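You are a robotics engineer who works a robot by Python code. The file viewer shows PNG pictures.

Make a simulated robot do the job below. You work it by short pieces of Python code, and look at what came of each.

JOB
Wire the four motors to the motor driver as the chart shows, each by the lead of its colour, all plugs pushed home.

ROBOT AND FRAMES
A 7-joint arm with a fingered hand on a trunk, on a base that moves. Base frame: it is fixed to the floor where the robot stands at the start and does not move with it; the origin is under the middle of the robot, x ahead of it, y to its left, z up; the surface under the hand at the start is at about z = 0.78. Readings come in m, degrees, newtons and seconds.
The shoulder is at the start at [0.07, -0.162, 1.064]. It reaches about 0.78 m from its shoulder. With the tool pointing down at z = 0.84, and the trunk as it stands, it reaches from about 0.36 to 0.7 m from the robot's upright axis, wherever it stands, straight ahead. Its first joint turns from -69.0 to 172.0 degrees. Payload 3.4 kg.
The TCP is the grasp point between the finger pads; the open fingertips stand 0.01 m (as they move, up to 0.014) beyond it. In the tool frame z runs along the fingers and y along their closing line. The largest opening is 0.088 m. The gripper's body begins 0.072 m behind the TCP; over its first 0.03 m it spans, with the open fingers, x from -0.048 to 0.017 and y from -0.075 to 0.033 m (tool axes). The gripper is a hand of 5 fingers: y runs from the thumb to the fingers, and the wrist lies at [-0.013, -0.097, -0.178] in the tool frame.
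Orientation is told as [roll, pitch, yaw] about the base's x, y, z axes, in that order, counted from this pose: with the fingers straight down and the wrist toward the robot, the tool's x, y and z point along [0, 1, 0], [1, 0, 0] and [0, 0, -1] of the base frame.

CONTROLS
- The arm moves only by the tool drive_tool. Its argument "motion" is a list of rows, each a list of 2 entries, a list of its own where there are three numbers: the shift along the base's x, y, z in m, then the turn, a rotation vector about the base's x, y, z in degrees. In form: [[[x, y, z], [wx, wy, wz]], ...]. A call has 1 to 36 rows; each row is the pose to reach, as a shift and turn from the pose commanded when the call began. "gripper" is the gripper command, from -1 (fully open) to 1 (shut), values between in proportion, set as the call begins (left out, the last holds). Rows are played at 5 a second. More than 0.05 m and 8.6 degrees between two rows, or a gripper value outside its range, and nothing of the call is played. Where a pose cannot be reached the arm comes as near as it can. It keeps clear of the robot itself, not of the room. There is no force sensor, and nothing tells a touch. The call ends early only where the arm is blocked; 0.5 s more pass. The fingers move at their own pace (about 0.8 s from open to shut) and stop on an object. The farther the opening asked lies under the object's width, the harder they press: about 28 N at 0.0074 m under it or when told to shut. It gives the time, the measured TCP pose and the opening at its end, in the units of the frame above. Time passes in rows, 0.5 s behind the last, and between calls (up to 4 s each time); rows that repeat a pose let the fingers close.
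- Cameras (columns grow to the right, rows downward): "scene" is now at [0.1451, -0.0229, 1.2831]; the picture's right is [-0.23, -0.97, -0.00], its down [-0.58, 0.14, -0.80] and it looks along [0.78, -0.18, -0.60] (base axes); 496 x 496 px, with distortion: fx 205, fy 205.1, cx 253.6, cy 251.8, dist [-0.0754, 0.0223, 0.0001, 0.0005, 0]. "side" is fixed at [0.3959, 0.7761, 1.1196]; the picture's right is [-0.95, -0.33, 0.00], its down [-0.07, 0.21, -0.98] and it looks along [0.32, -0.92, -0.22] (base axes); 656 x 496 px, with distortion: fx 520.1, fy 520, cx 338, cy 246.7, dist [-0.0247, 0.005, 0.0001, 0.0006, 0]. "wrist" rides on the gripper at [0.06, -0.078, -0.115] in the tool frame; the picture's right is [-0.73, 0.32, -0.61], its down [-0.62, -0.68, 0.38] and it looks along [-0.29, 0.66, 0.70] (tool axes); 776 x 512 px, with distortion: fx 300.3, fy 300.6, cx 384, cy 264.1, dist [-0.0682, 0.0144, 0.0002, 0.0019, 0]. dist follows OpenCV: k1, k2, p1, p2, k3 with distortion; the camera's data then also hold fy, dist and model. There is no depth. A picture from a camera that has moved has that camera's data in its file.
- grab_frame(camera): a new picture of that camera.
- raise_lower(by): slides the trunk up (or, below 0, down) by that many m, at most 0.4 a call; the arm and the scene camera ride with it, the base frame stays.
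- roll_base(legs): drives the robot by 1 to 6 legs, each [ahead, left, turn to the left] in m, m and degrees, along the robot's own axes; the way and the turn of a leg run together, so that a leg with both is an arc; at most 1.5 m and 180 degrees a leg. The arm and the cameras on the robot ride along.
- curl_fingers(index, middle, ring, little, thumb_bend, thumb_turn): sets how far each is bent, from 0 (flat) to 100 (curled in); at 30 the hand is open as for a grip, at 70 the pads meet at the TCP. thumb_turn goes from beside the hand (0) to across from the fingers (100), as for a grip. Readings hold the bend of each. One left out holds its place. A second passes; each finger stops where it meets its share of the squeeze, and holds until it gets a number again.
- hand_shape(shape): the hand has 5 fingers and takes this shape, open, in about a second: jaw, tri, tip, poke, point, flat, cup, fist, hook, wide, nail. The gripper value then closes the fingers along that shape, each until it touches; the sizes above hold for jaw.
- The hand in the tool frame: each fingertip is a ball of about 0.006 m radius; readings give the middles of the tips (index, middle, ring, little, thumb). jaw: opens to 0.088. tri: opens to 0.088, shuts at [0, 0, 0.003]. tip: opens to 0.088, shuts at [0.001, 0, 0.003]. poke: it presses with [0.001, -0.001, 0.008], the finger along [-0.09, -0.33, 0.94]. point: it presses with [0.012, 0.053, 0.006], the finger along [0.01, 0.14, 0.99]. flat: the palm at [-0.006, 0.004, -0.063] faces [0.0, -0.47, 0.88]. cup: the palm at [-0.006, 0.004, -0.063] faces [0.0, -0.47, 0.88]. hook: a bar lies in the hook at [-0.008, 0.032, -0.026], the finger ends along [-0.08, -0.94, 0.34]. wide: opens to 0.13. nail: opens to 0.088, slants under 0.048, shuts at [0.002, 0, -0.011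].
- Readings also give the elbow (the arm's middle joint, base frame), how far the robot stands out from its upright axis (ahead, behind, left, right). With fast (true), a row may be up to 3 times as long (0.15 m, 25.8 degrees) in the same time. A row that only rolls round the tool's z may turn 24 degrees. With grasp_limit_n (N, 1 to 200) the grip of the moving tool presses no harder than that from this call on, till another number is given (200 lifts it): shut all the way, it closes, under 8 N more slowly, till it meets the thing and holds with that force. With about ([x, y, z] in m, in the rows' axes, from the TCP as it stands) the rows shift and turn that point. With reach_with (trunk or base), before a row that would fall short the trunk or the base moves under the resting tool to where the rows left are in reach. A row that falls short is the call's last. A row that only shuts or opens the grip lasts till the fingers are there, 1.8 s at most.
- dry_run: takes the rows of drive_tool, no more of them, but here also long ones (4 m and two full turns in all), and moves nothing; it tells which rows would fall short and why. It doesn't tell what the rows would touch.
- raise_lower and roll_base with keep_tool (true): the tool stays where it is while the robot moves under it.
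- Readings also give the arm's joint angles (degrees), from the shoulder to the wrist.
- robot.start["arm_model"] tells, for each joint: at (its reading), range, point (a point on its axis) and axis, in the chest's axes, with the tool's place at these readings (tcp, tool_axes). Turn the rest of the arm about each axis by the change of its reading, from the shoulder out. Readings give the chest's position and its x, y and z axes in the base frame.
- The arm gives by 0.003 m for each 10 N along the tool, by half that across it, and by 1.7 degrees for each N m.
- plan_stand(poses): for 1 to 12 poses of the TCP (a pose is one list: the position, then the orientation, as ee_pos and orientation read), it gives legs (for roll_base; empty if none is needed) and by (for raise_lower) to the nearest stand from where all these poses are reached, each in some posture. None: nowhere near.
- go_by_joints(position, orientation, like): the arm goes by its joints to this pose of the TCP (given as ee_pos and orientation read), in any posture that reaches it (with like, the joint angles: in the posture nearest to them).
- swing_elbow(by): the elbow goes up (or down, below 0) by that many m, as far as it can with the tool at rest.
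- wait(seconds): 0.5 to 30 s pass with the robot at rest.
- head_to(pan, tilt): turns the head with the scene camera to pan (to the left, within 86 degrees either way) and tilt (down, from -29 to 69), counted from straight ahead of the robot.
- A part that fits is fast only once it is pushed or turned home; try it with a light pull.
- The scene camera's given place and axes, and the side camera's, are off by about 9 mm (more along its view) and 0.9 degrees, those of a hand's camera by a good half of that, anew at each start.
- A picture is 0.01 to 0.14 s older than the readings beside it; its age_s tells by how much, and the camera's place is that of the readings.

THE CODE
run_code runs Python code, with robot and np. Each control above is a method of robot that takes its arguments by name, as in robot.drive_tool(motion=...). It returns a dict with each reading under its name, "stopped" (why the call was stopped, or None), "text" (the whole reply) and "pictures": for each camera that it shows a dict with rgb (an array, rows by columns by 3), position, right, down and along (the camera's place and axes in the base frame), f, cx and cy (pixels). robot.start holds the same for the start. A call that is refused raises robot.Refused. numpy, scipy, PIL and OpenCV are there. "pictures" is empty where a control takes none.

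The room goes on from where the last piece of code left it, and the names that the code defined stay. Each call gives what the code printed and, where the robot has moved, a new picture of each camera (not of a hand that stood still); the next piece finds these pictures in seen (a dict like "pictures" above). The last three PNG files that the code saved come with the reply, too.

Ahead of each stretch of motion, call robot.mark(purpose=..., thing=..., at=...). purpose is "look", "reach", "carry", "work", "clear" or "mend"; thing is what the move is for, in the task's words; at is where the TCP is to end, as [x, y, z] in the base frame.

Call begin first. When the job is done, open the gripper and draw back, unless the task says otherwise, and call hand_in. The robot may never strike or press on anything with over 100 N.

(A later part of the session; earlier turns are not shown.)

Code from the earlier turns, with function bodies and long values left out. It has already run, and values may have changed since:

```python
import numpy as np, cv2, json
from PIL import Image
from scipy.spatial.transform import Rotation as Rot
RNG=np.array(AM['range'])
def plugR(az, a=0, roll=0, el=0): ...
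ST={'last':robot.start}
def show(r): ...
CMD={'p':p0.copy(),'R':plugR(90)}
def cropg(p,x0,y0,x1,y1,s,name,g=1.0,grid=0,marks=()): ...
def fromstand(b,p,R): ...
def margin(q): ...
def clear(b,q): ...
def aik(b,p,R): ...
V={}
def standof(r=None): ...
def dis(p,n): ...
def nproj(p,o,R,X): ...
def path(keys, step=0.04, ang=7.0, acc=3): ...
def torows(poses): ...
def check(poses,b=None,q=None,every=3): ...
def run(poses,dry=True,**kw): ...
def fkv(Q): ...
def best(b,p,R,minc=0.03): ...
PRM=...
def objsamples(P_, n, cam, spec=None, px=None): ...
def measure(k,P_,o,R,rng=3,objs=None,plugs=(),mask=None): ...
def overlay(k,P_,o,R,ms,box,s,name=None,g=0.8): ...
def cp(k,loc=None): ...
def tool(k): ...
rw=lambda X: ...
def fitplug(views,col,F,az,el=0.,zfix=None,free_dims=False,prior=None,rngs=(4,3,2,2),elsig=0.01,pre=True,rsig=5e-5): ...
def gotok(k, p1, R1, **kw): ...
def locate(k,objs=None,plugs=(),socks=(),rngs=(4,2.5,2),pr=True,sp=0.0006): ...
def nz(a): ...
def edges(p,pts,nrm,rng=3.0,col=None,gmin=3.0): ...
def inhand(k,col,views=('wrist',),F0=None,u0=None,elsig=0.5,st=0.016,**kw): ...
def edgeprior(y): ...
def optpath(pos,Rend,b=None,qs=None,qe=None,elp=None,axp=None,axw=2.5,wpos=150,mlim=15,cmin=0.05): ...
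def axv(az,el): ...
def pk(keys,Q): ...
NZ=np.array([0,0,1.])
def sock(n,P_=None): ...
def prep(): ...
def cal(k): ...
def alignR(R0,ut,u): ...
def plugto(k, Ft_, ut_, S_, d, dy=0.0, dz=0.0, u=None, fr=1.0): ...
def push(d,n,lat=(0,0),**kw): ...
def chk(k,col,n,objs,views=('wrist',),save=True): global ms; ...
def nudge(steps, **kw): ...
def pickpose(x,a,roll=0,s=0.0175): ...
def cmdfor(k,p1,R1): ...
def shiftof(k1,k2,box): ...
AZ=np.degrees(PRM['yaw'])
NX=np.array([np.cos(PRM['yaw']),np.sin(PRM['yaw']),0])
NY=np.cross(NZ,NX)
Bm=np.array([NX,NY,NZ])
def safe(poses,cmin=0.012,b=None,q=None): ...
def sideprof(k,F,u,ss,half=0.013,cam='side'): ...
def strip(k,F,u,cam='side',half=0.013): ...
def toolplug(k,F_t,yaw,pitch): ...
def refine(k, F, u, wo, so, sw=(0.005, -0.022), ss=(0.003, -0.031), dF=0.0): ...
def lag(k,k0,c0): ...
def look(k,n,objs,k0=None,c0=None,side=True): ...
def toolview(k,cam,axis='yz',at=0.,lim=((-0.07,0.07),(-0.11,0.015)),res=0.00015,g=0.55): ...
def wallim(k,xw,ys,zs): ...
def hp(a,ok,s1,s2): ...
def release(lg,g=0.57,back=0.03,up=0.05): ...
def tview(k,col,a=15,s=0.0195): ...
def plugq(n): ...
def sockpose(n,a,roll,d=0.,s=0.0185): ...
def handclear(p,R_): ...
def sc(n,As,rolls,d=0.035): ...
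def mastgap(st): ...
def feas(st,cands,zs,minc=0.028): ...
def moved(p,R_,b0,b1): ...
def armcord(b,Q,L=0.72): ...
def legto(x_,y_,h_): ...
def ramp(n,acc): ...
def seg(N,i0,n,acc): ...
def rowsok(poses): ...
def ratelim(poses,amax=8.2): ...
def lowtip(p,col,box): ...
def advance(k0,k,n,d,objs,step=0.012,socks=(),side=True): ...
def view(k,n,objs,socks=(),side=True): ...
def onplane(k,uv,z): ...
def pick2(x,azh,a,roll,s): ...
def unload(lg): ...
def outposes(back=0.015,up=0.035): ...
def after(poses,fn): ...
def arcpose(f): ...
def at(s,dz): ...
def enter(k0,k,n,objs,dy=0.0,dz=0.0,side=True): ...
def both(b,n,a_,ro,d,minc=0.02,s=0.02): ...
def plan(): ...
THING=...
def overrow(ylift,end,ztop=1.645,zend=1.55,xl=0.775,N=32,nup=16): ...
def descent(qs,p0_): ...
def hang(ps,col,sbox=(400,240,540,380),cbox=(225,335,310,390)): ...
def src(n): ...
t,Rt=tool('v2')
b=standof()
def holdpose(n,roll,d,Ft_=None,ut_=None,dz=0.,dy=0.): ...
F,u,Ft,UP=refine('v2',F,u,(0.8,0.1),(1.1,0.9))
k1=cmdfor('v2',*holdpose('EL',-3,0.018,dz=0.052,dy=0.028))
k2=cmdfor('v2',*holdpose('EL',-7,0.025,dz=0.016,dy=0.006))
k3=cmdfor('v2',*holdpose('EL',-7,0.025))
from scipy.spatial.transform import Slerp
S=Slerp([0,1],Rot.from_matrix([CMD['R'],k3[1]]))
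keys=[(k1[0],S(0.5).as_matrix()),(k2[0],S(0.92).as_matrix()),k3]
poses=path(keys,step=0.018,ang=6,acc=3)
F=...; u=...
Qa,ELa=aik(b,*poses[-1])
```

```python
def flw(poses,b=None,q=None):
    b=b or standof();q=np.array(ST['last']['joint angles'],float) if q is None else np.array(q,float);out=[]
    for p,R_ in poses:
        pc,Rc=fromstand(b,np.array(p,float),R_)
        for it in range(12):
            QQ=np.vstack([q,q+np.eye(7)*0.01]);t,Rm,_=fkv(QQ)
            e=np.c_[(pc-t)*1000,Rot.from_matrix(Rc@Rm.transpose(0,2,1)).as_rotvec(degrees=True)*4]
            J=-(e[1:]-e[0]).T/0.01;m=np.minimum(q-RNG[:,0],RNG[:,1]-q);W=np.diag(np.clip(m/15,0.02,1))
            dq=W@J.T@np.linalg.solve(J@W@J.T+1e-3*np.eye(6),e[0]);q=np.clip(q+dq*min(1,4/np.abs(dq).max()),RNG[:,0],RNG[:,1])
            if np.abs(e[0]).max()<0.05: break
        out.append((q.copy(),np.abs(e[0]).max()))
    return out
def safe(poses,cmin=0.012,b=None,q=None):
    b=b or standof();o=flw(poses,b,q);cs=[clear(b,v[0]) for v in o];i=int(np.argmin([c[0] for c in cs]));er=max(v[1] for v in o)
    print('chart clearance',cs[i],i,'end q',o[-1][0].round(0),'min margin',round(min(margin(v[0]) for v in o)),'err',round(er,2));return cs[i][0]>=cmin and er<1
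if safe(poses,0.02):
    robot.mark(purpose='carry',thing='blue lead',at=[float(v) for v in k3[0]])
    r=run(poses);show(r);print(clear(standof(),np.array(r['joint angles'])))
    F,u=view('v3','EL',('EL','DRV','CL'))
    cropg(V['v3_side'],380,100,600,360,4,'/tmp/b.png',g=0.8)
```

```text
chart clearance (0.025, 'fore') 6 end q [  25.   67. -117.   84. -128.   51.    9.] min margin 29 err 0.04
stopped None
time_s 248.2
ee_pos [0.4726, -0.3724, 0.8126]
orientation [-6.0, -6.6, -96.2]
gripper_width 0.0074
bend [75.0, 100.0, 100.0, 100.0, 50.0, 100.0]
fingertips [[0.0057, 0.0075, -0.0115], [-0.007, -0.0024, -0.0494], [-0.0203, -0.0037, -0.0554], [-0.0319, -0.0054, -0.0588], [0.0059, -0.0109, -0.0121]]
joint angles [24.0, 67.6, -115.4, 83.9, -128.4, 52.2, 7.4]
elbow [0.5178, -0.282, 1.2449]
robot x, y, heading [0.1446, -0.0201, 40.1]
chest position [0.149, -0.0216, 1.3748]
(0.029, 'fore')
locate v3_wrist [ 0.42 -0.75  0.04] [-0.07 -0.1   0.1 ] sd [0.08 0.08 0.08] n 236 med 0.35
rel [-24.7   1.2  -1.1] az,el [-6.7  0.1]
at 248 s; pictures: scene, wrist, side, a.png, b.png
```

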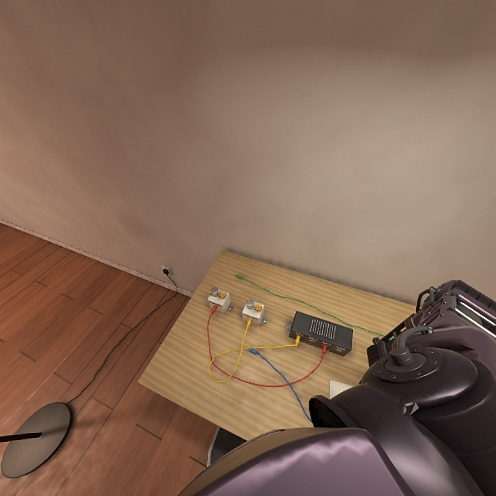

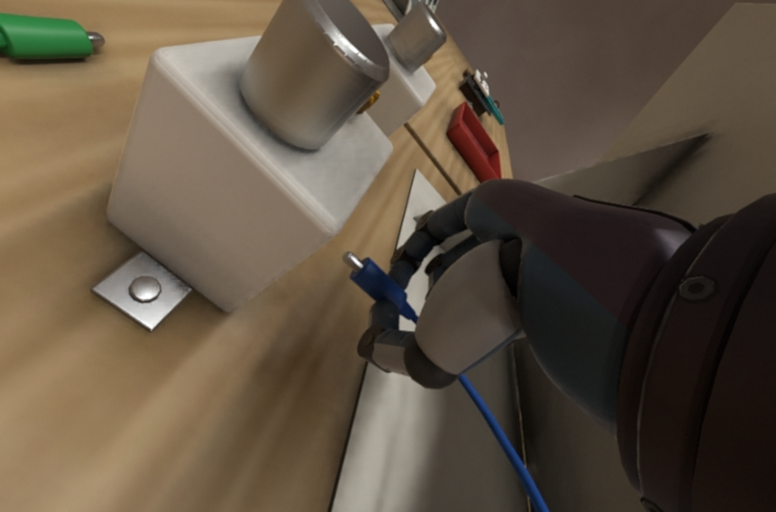

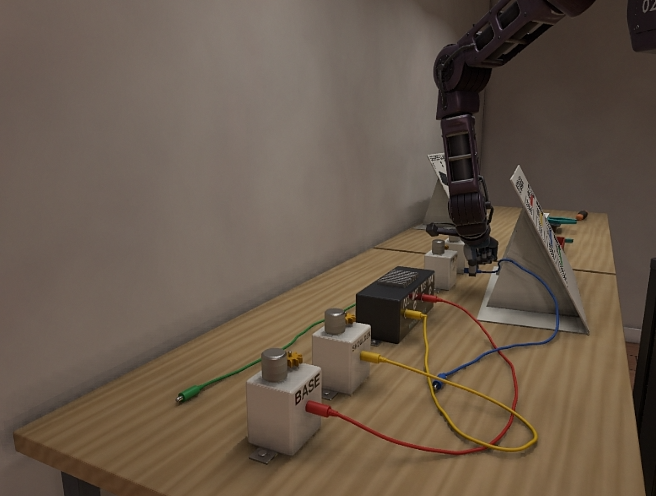

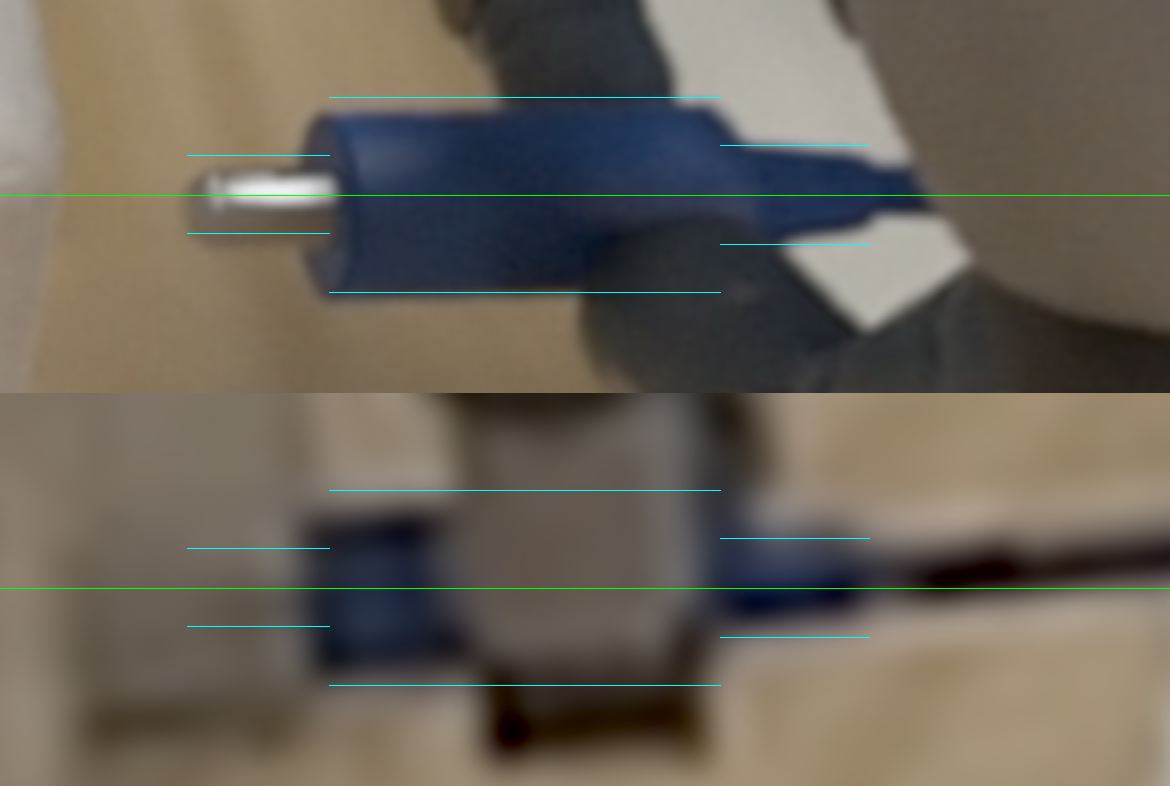

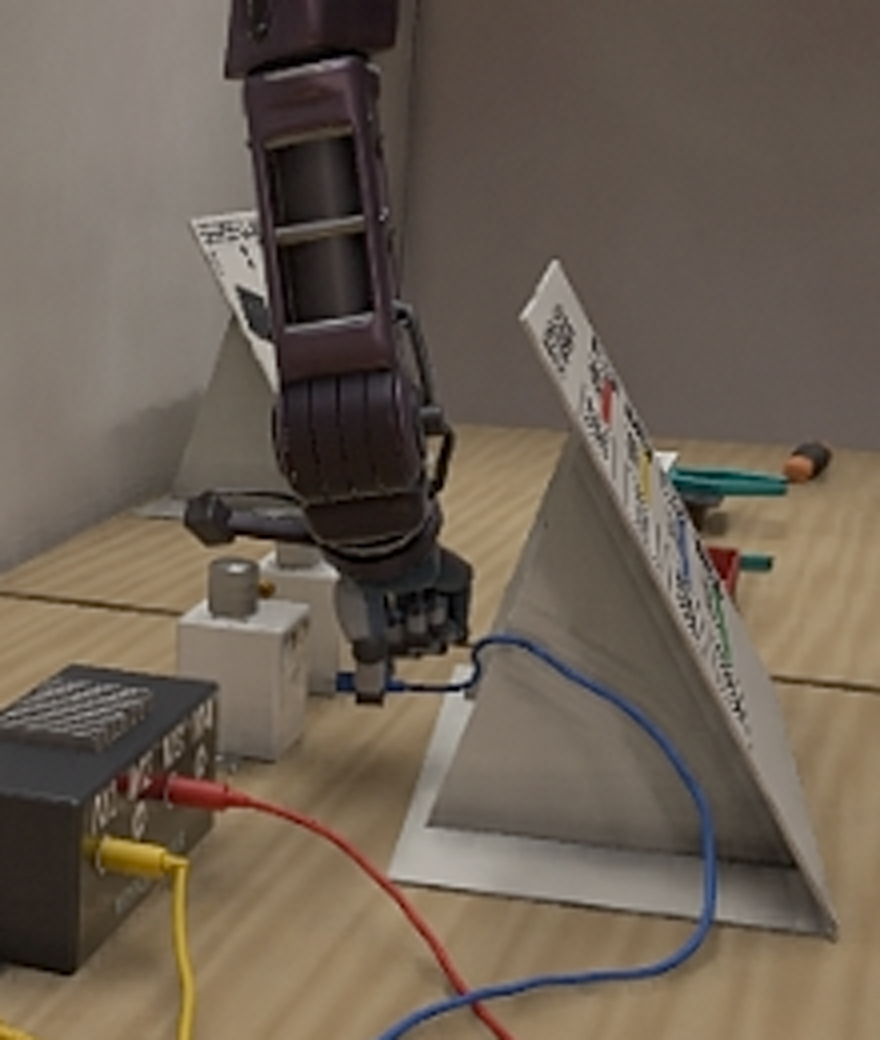

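```python
F2,u2,Ft2,UP2=refine('v3',F,u,(-0.85,-0.05),(-0.4,0.4))
print(Ft2,(Bm@(F2-sock('EL'))*1000).round(1))
o,R=cp('v3_side');ms=measure('v3_side',PRM,o,R,2,('EL','DRV'),())
overlay('v3_side',PRM,o,R,ms,(410,225,510,305),11,'/tmp/a.png');
for n,sp,ok,e,nr,sig in ms:
    X=objsamples(PRM,n,o,sp)[0];d=((dis(V['v3_side'],e)-dis(V['v3_side'],nproj(V['v3_side'],o,R,X[ok])))*nr).sum(1)
    sol=np.linalg.lstsq(nr,d,rcond=None)[0];print(n,len(d),sol)
ms=locate('v3',('EL','DRV','CL'));overlay('v3_wrist',PRM,*cp('v3_wrist'),ms,(60,0,480,360),3,'/tmp/b.png');
```

```text
az,el [-5.3 -1. ] yaw,pitch [-0.9 -5.1] pinch 0.023 [-0.0013 -0.0115]
[ 0.0254 -0.0016 -0.0135] [-24.7   2.1  -1.2]
EL 81 [-0.2102  0.1413]
DRV 96 [0.4138 0.3427]
locate v3_wrist [ 0.43 -0.76  0.03] [-0.07 -0.1   0.09] sd [0.09 0.08 0.09] n 237 med 0.35
at 248 s; pictures: a.png, b.png
```

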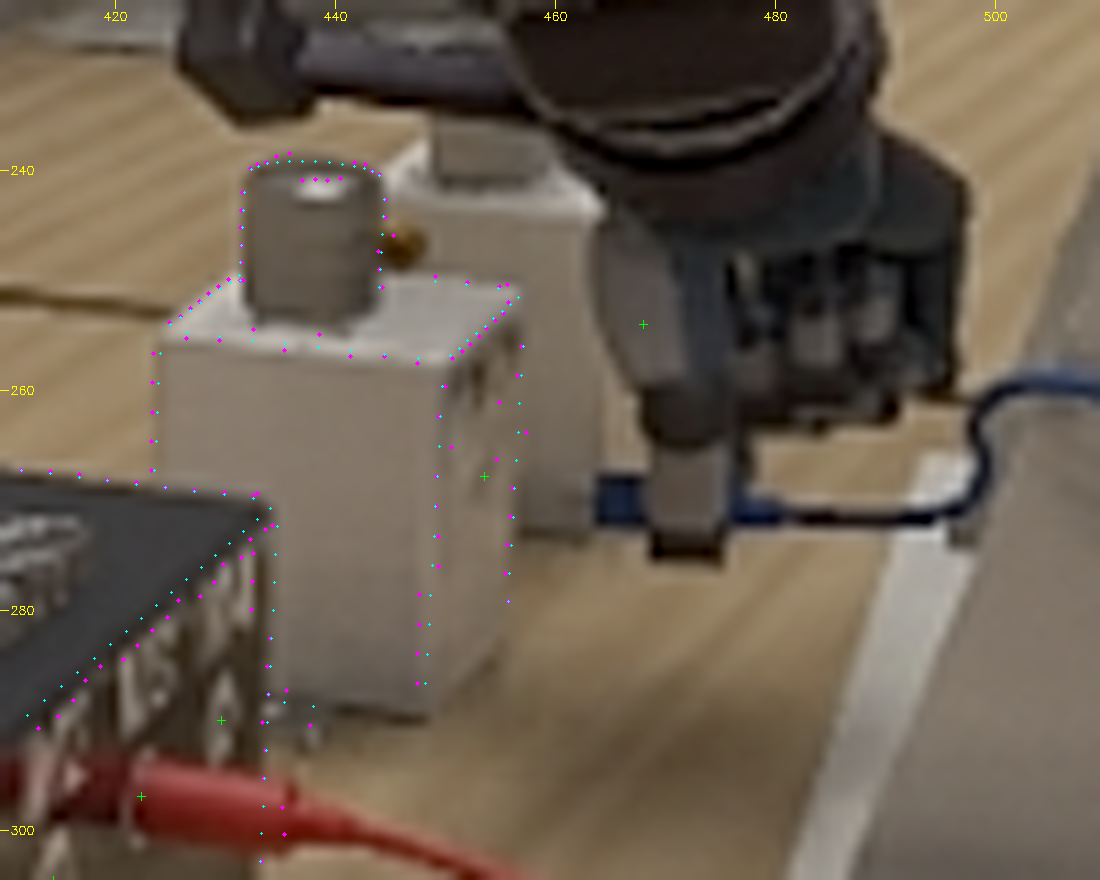

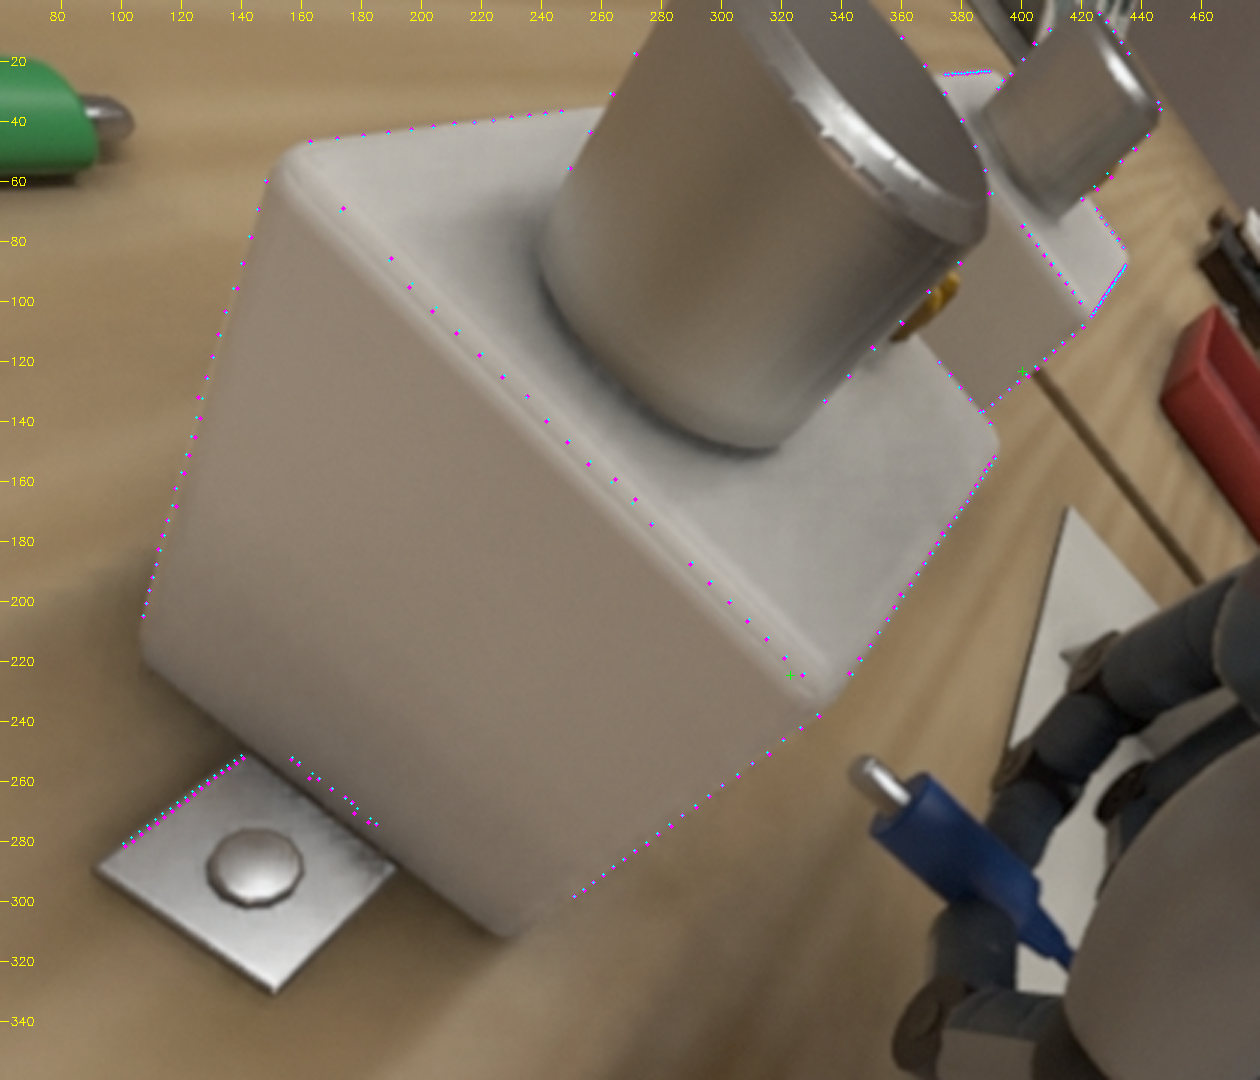

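```python
F,u,Ft,UP=refine('v3',F,u,(-0.85,-0.05),(-0.15,0.6),dF=0.2)
F,u=advance('v3','v4','EL',0.013,('EL','CL'))
```

```text
az,el [-5.1 -0.8] yaw,pitch [-1.  -5.2] pinch 0.0231 [-0.0016 -0.0118]
chart clearance (0.032, 'fore') 0 end q [  24.   68. -115.   82. -126.   51.    6.] min margin 30 err 0.05
[24.4, 67.8, -114.9, 81.8, -126.3, 51.4, 5.7] 0.0074
locate v4_wrist [ 0.05 -1.12 -0.48] [-0.06  0.03 -0.03] sd [0.09 0.08 0.08] n 251 med 0.22
rel [-13.   -1.1  -0.4] az,el [-6.3 -0.1]
at 249 s; pictures: scene, wrist, side, a.png
```

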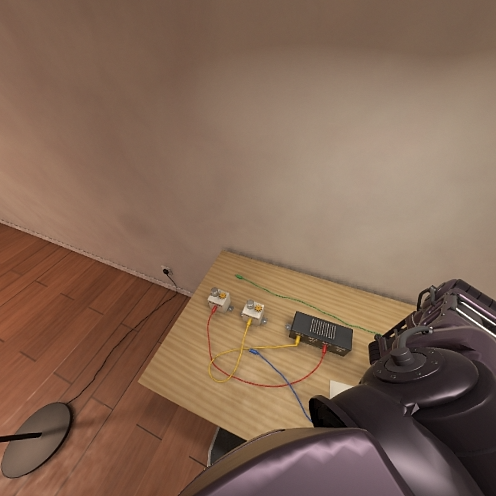

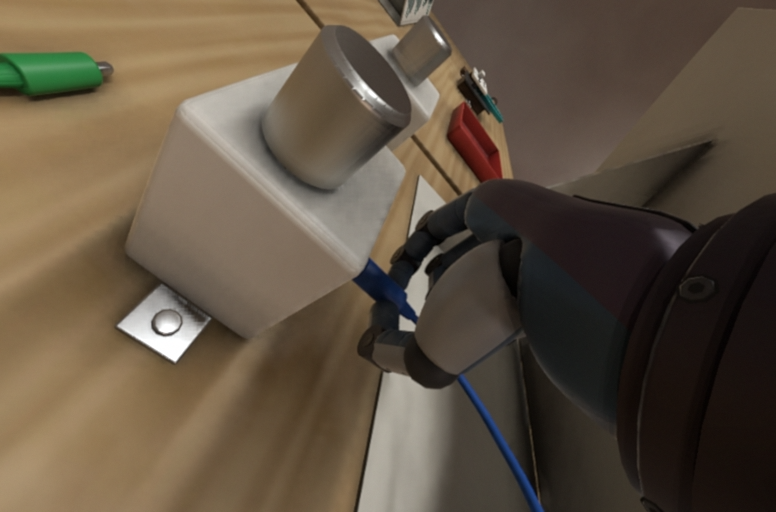

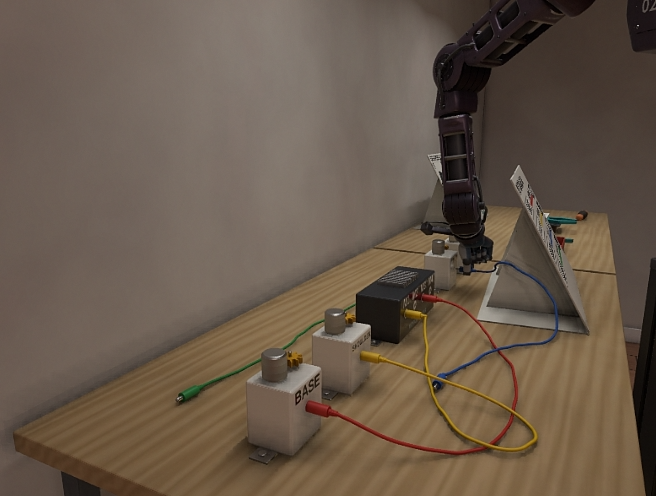

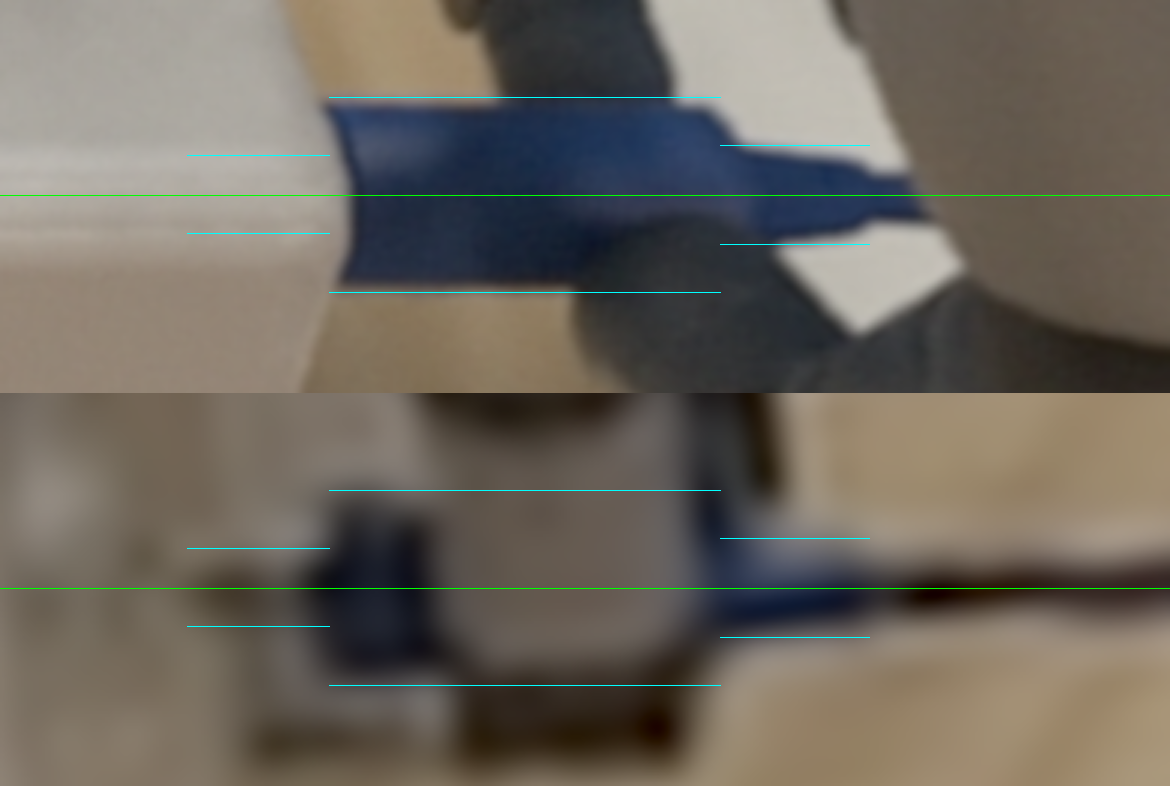

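```python
enter('v4','v5','EL',('EL','CL'))
```

```text
locate v5_wrist [ 0.4  -0.51 -0.95] [-0.09  0.05 -0.04] sd [0.09 0.08 0.09] n 234 med 0.23
rigid front rel [-6.9 -0.8  0. ] tips [[0.0047, 0.0069, -0.0108], [0.004, -0.0105, -0.0123]] 0.0053
lag [ 1.4  0.9 -0.1]
at 250 s; pictures: scene, wrist, side, a.png
```

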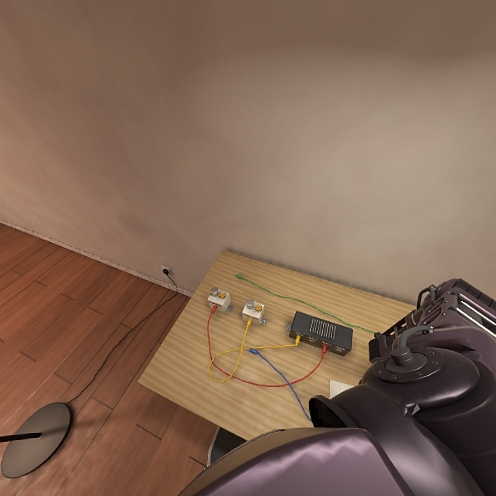

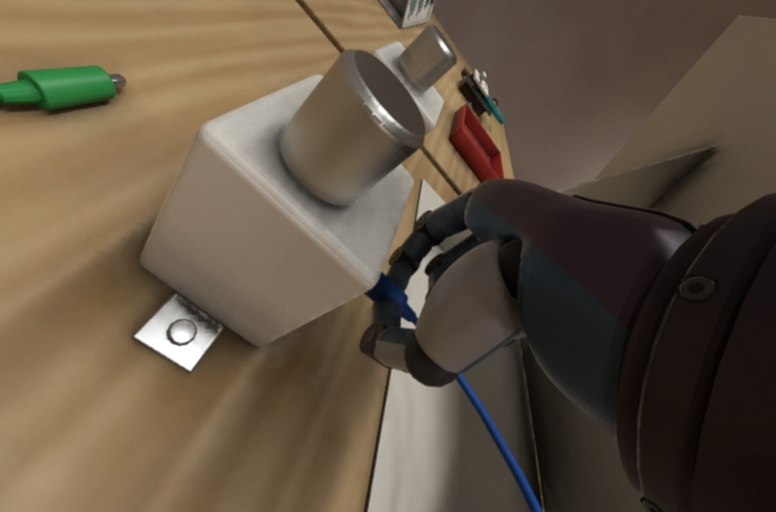

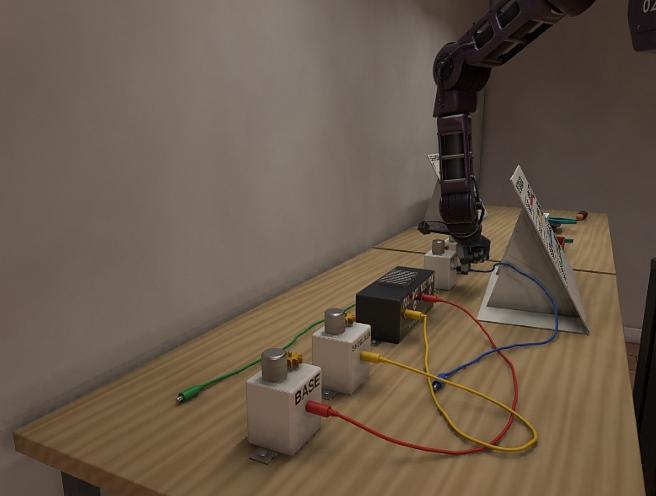

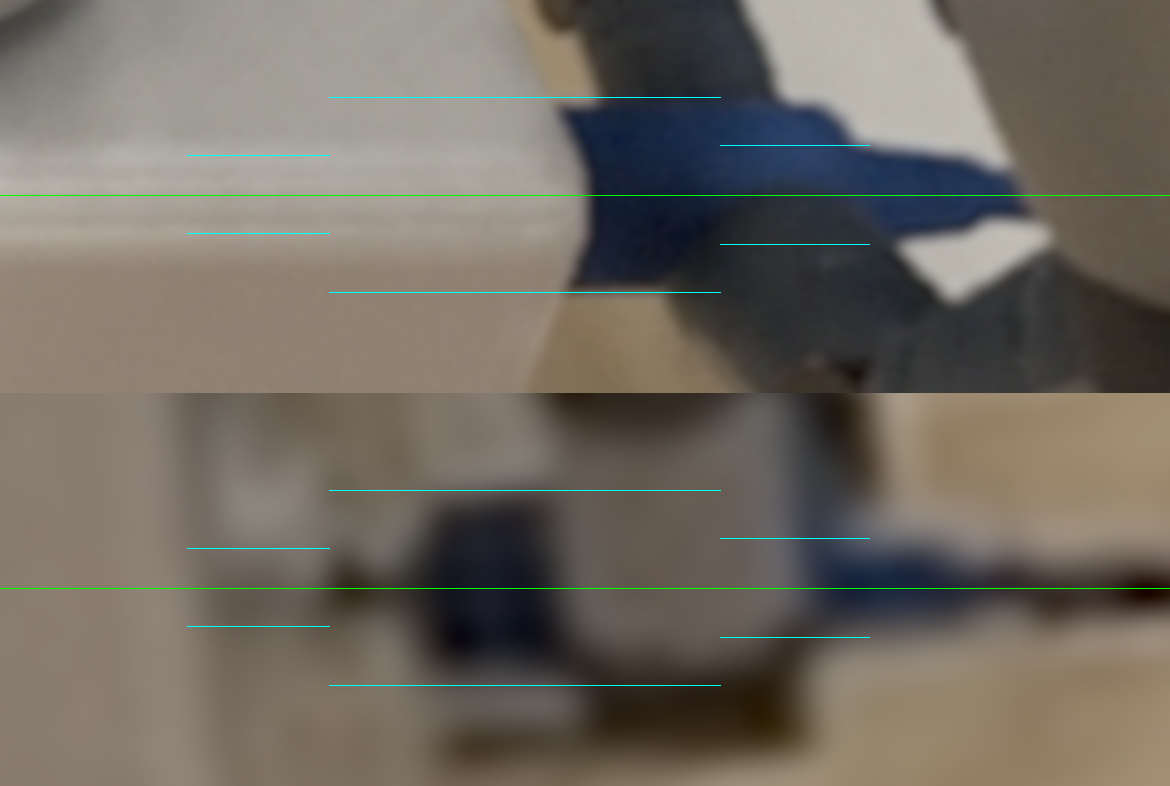

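```python
robot.mark(purpose='work',thing=THING,at=[float(v) for v in CMD['p']+NX*0.007])
c0=CMD['p'].copy()
steps=[(0.6,0.7,0,0,0)]+[(0.6+11.8*f,0.7+1.4*f,0,-2*f,0) for f in np.arange(1,7)/6]
r=nudge(steps,grasp_limit_n=20);look('v6','EL',('EL','CL'),'v5',c0);print(r['joint angles'],clear(standof(),np.array(r['joint angles'])))
```

```text
locate v6_wrist [ 0.33 -0.1  -0.5 ] [-0.04  0.18  0.08] sd [0.09 0.1  0.12] n 227 med 0.41
rigid front rel [2.8 0.4 0.8] tips [[0.003, 0.0072, -0.0109], [0.0014, -0.0086, -0.0116]] 0.0039
lag [ 2.8 -0.1 -0.8]
[25.6, 68.0, -113.8, 78.6, -121.0, 50.9, 0.3] (0.054, 'fore')
at 252 s; pictures: scene, wrist, side, a.png
```

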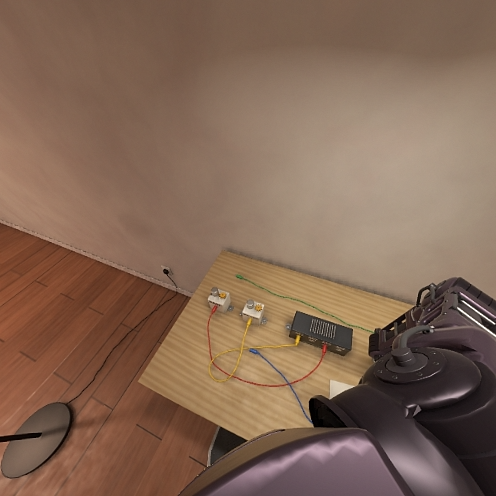

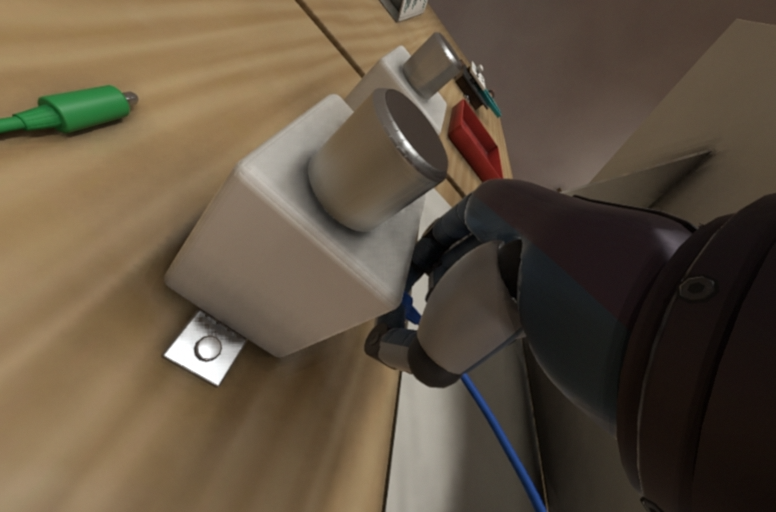

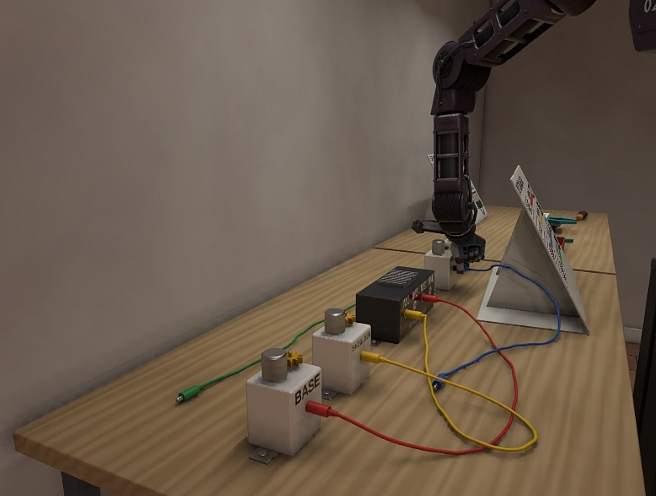

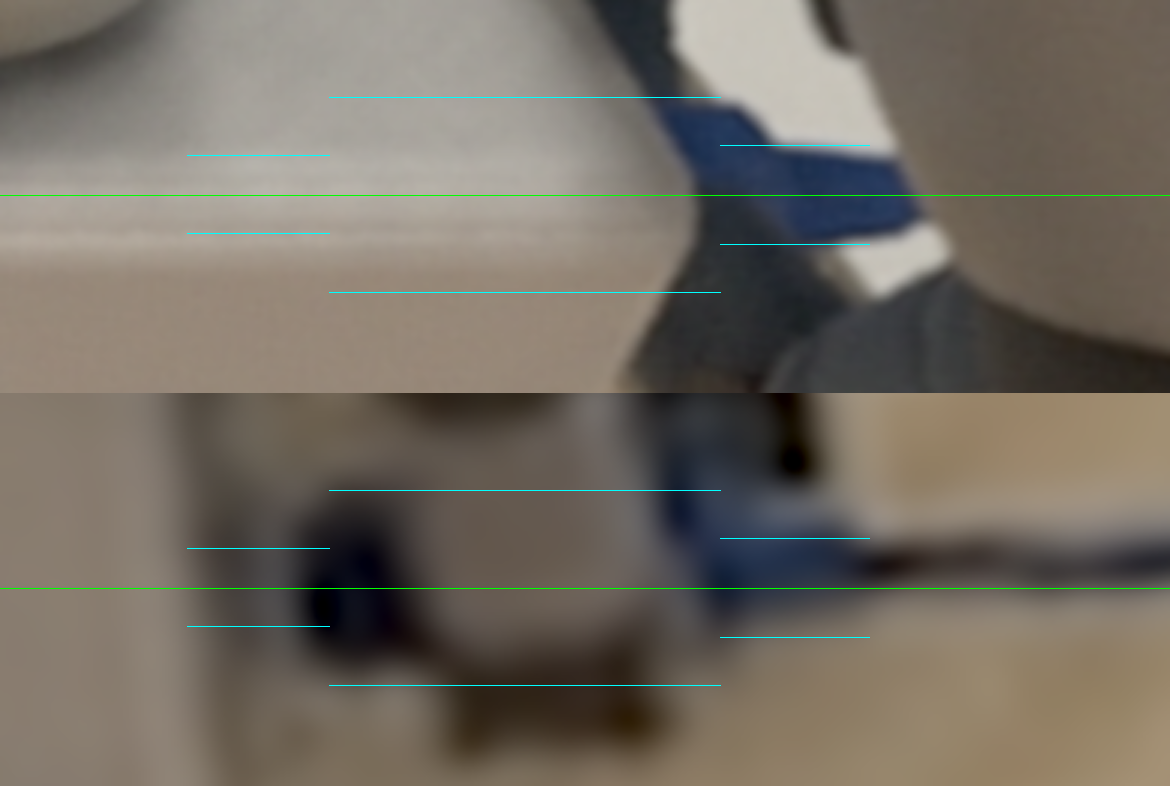

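```python
r=nudge([(1.4,0.2,-0.6,0,0),(2.8,0.3,-1.1,0,0)]);look('v7','EL',('EL','CL'),'v5',c0)
a7=np.array(Image.open('/tmp/a.png'))
Image.fromarray(np.vstack([strip(k,sock('EL'),NX,'wrist') for k in ('v5','v6','v7')])).save('/tmp/b.png')
```

```text
locate v7_wrist [ 0.31 -0.04  0.08] [-0.06  0.18  0.09] sd [0.09 0.1  0.12] n 227 med 0.45
rigid front rel [3.4 0.3 0.3] tips [[0.003, 0.0072, -0.0109], [0.0014, -0.0086, -0.0116]] 0.0041
lag [ 5.   0.3 -1.4]
at 253 s; pictures: scene, wrist, side, a.png, b.png
```

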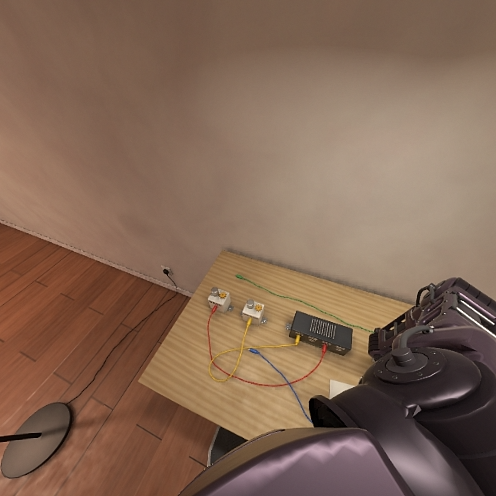

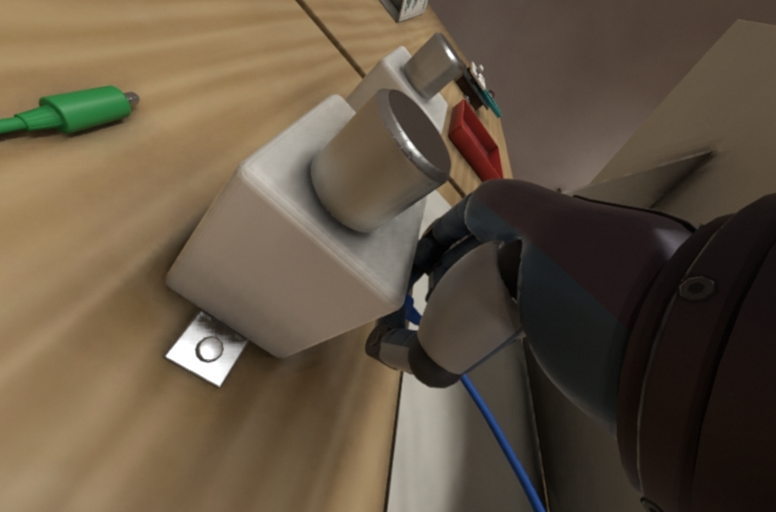

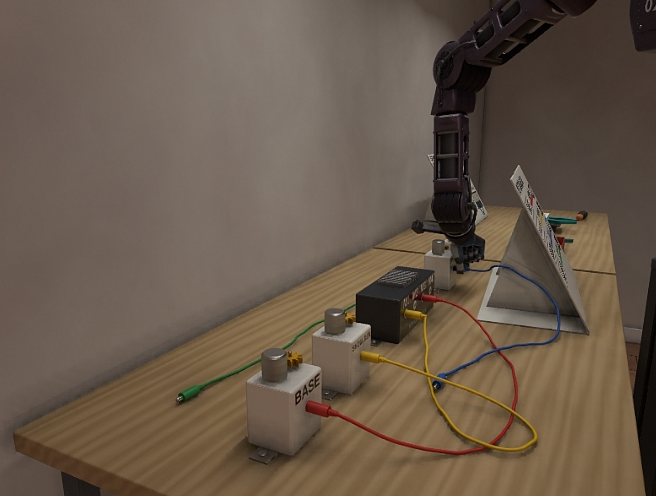

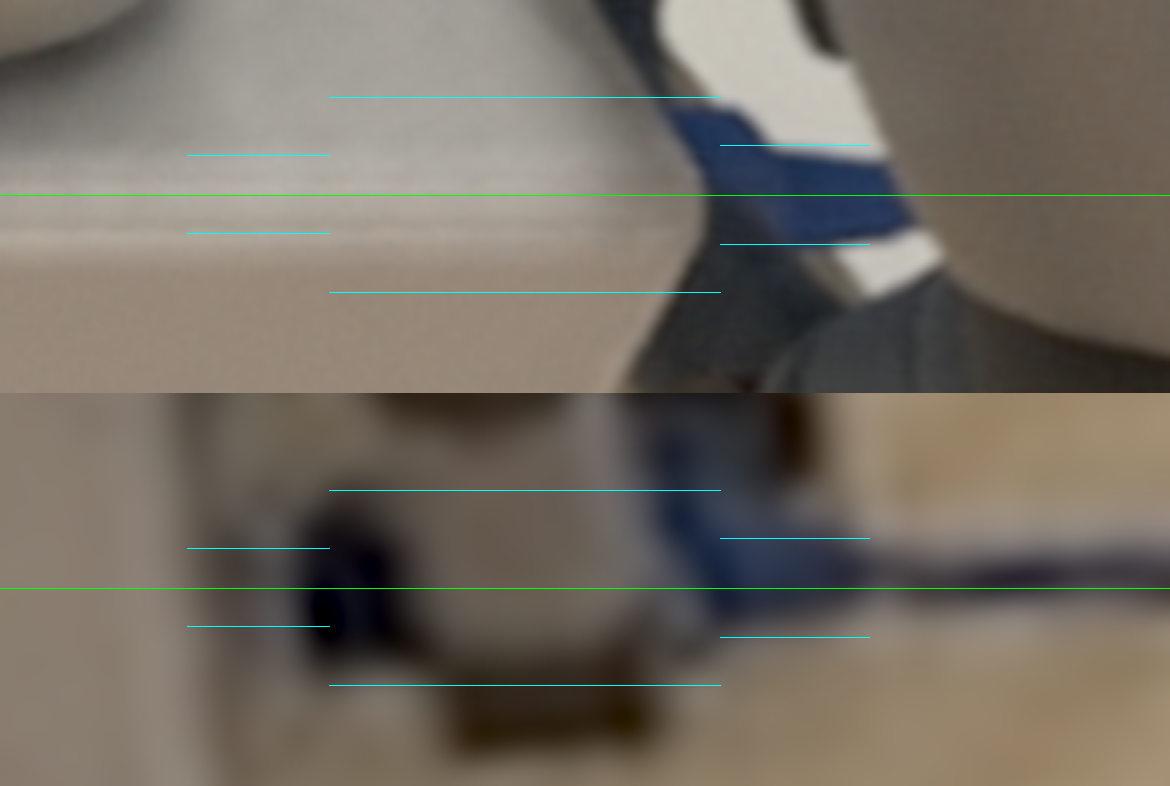

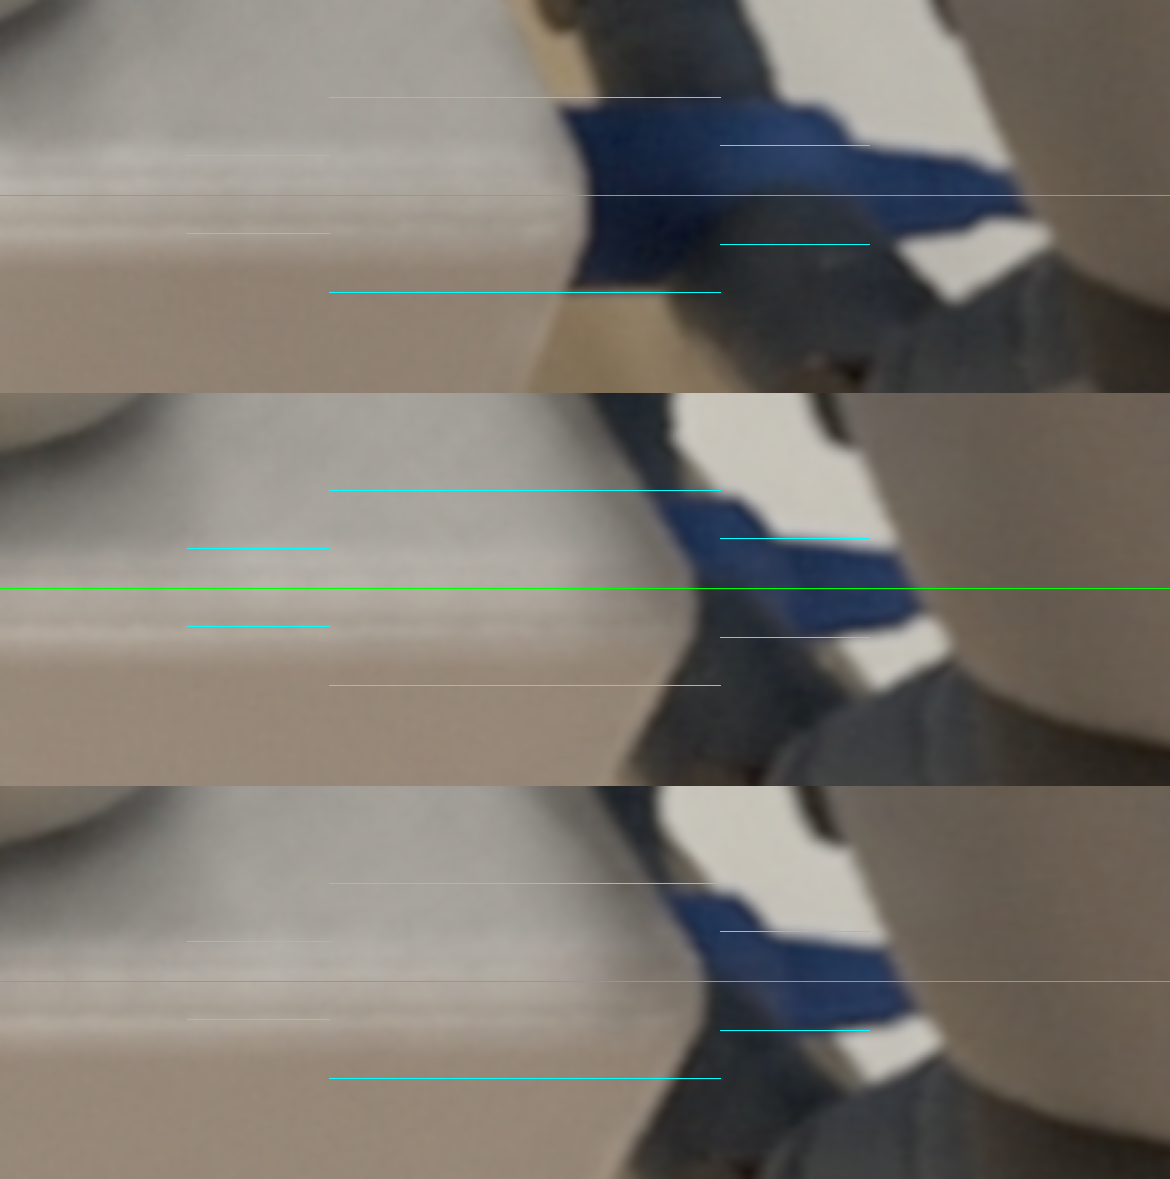

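```python
ks=[k[:-6] for k in V if k.endswith('_wrist')];print(ks)
for k in ks:
    try:
        t,Rt=tool(k)
    except Exception as e: continue
    for n in ('BASE','SH','EL'):
        d=Bm@(t-sock(n))*1000
        if np.linalg.norm(d)<45: print(k,n,d.round(1),V[k+'_wrist']['rd'].get('gripper_width'))
```

```text
['start', 'way1', 'way2', 'rh', 'rd', 'rg', 'rl', 'rh2', 'rd2', 'rg2', 'rl2', 'rl3', 'rtop', 'rmid', 'rpull', 'turn', 'p2high', 'p2h', 'p2d', 'p2g', 'p2l', 'p2t', 'b1', 'b2', 'b3', 'b4', 'b4b', 'b5', 'b6', 'b7', 'b8', 'b9', 'b10', 'r1', 'r2', 'r3', 'r4', 'r5', 'r6', 'r7', 'r8', 'r9', 'r10', 'r11', 'r12', 'y1', 'y2', 'y3', 'y4', 'y5', 'y6', 'y7', 'y8', 'y9', 'y10', 'y11', 'y12', 'y13', 'y14', 'y15', 'y16', 'y17', 'y18', 'y19', 'y20', 'u1', 'u2', 'u3', 'u5', 'u6', 'v0', 'v1', 'v2', 'v3', 'v4', 'v5', 'v6', 'v7']
b2 BASE [-30.1   3.9 -10. ] 0.0063
b3 BASE [-19.5   2.4 -11.1] 0.0062
b4 BASE [-14.6   2.1 -11. ] 0.0061
b4b BASE [-14.6   2.2 -11. ] 0.0061
b5 BASE [-11.7   4.3 -11.7] 0.0058
b6 BASE [-17.1   4.6 -11.3] 0.006
b7 BASE [-12.6   3.9 -11.8] 0.0052
b8 BASE [ -9.3   4.1 -12.1] 0.0053
b9 BASE [ -8.8   4.2 -11.4] 0.0054
y9 SH [-32.4   1.7  -8.7] 0.0077
y10 SH [-25.7   3.5  -7.7] 0.0073
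y11 SH [-16.7   4.1  -8.3] 0.0061
y12 SH [-16.3   4.3  -8.4] 0.0062
v4 EL [-39.7  -4.  -11.6] 0.0074
v5 EL [-33.7  -3.7 -11.2] 0.0053
v6 EL [-24.   -1.5 -10.4] 0.0039
v7 EL [-23.4  -1.7 -10.9] 0.0041
at 253 s; pictures: none, as the robot has not moved
```

```python
Image.fromarray(np.vstack([strip(k,sock(n),NX,'wrist') for k,n in (('b10','BASE'),('y12','SH'),('y13','SH'),('v7','EL'))])).save('/tmp/a.png')
Image.fromarray(np.vstack([strip('v7',sock(n),NX,'side') for n in ('BASE','SH','EL')])).save('/tmp/b.png')
cropg(V['v7_wrist'],340,190,500,400,6,'/tmp/c.png',g=0.55,grid=20);
```

```text
at 253 s; pictures: a.png, b.png, c.png
```

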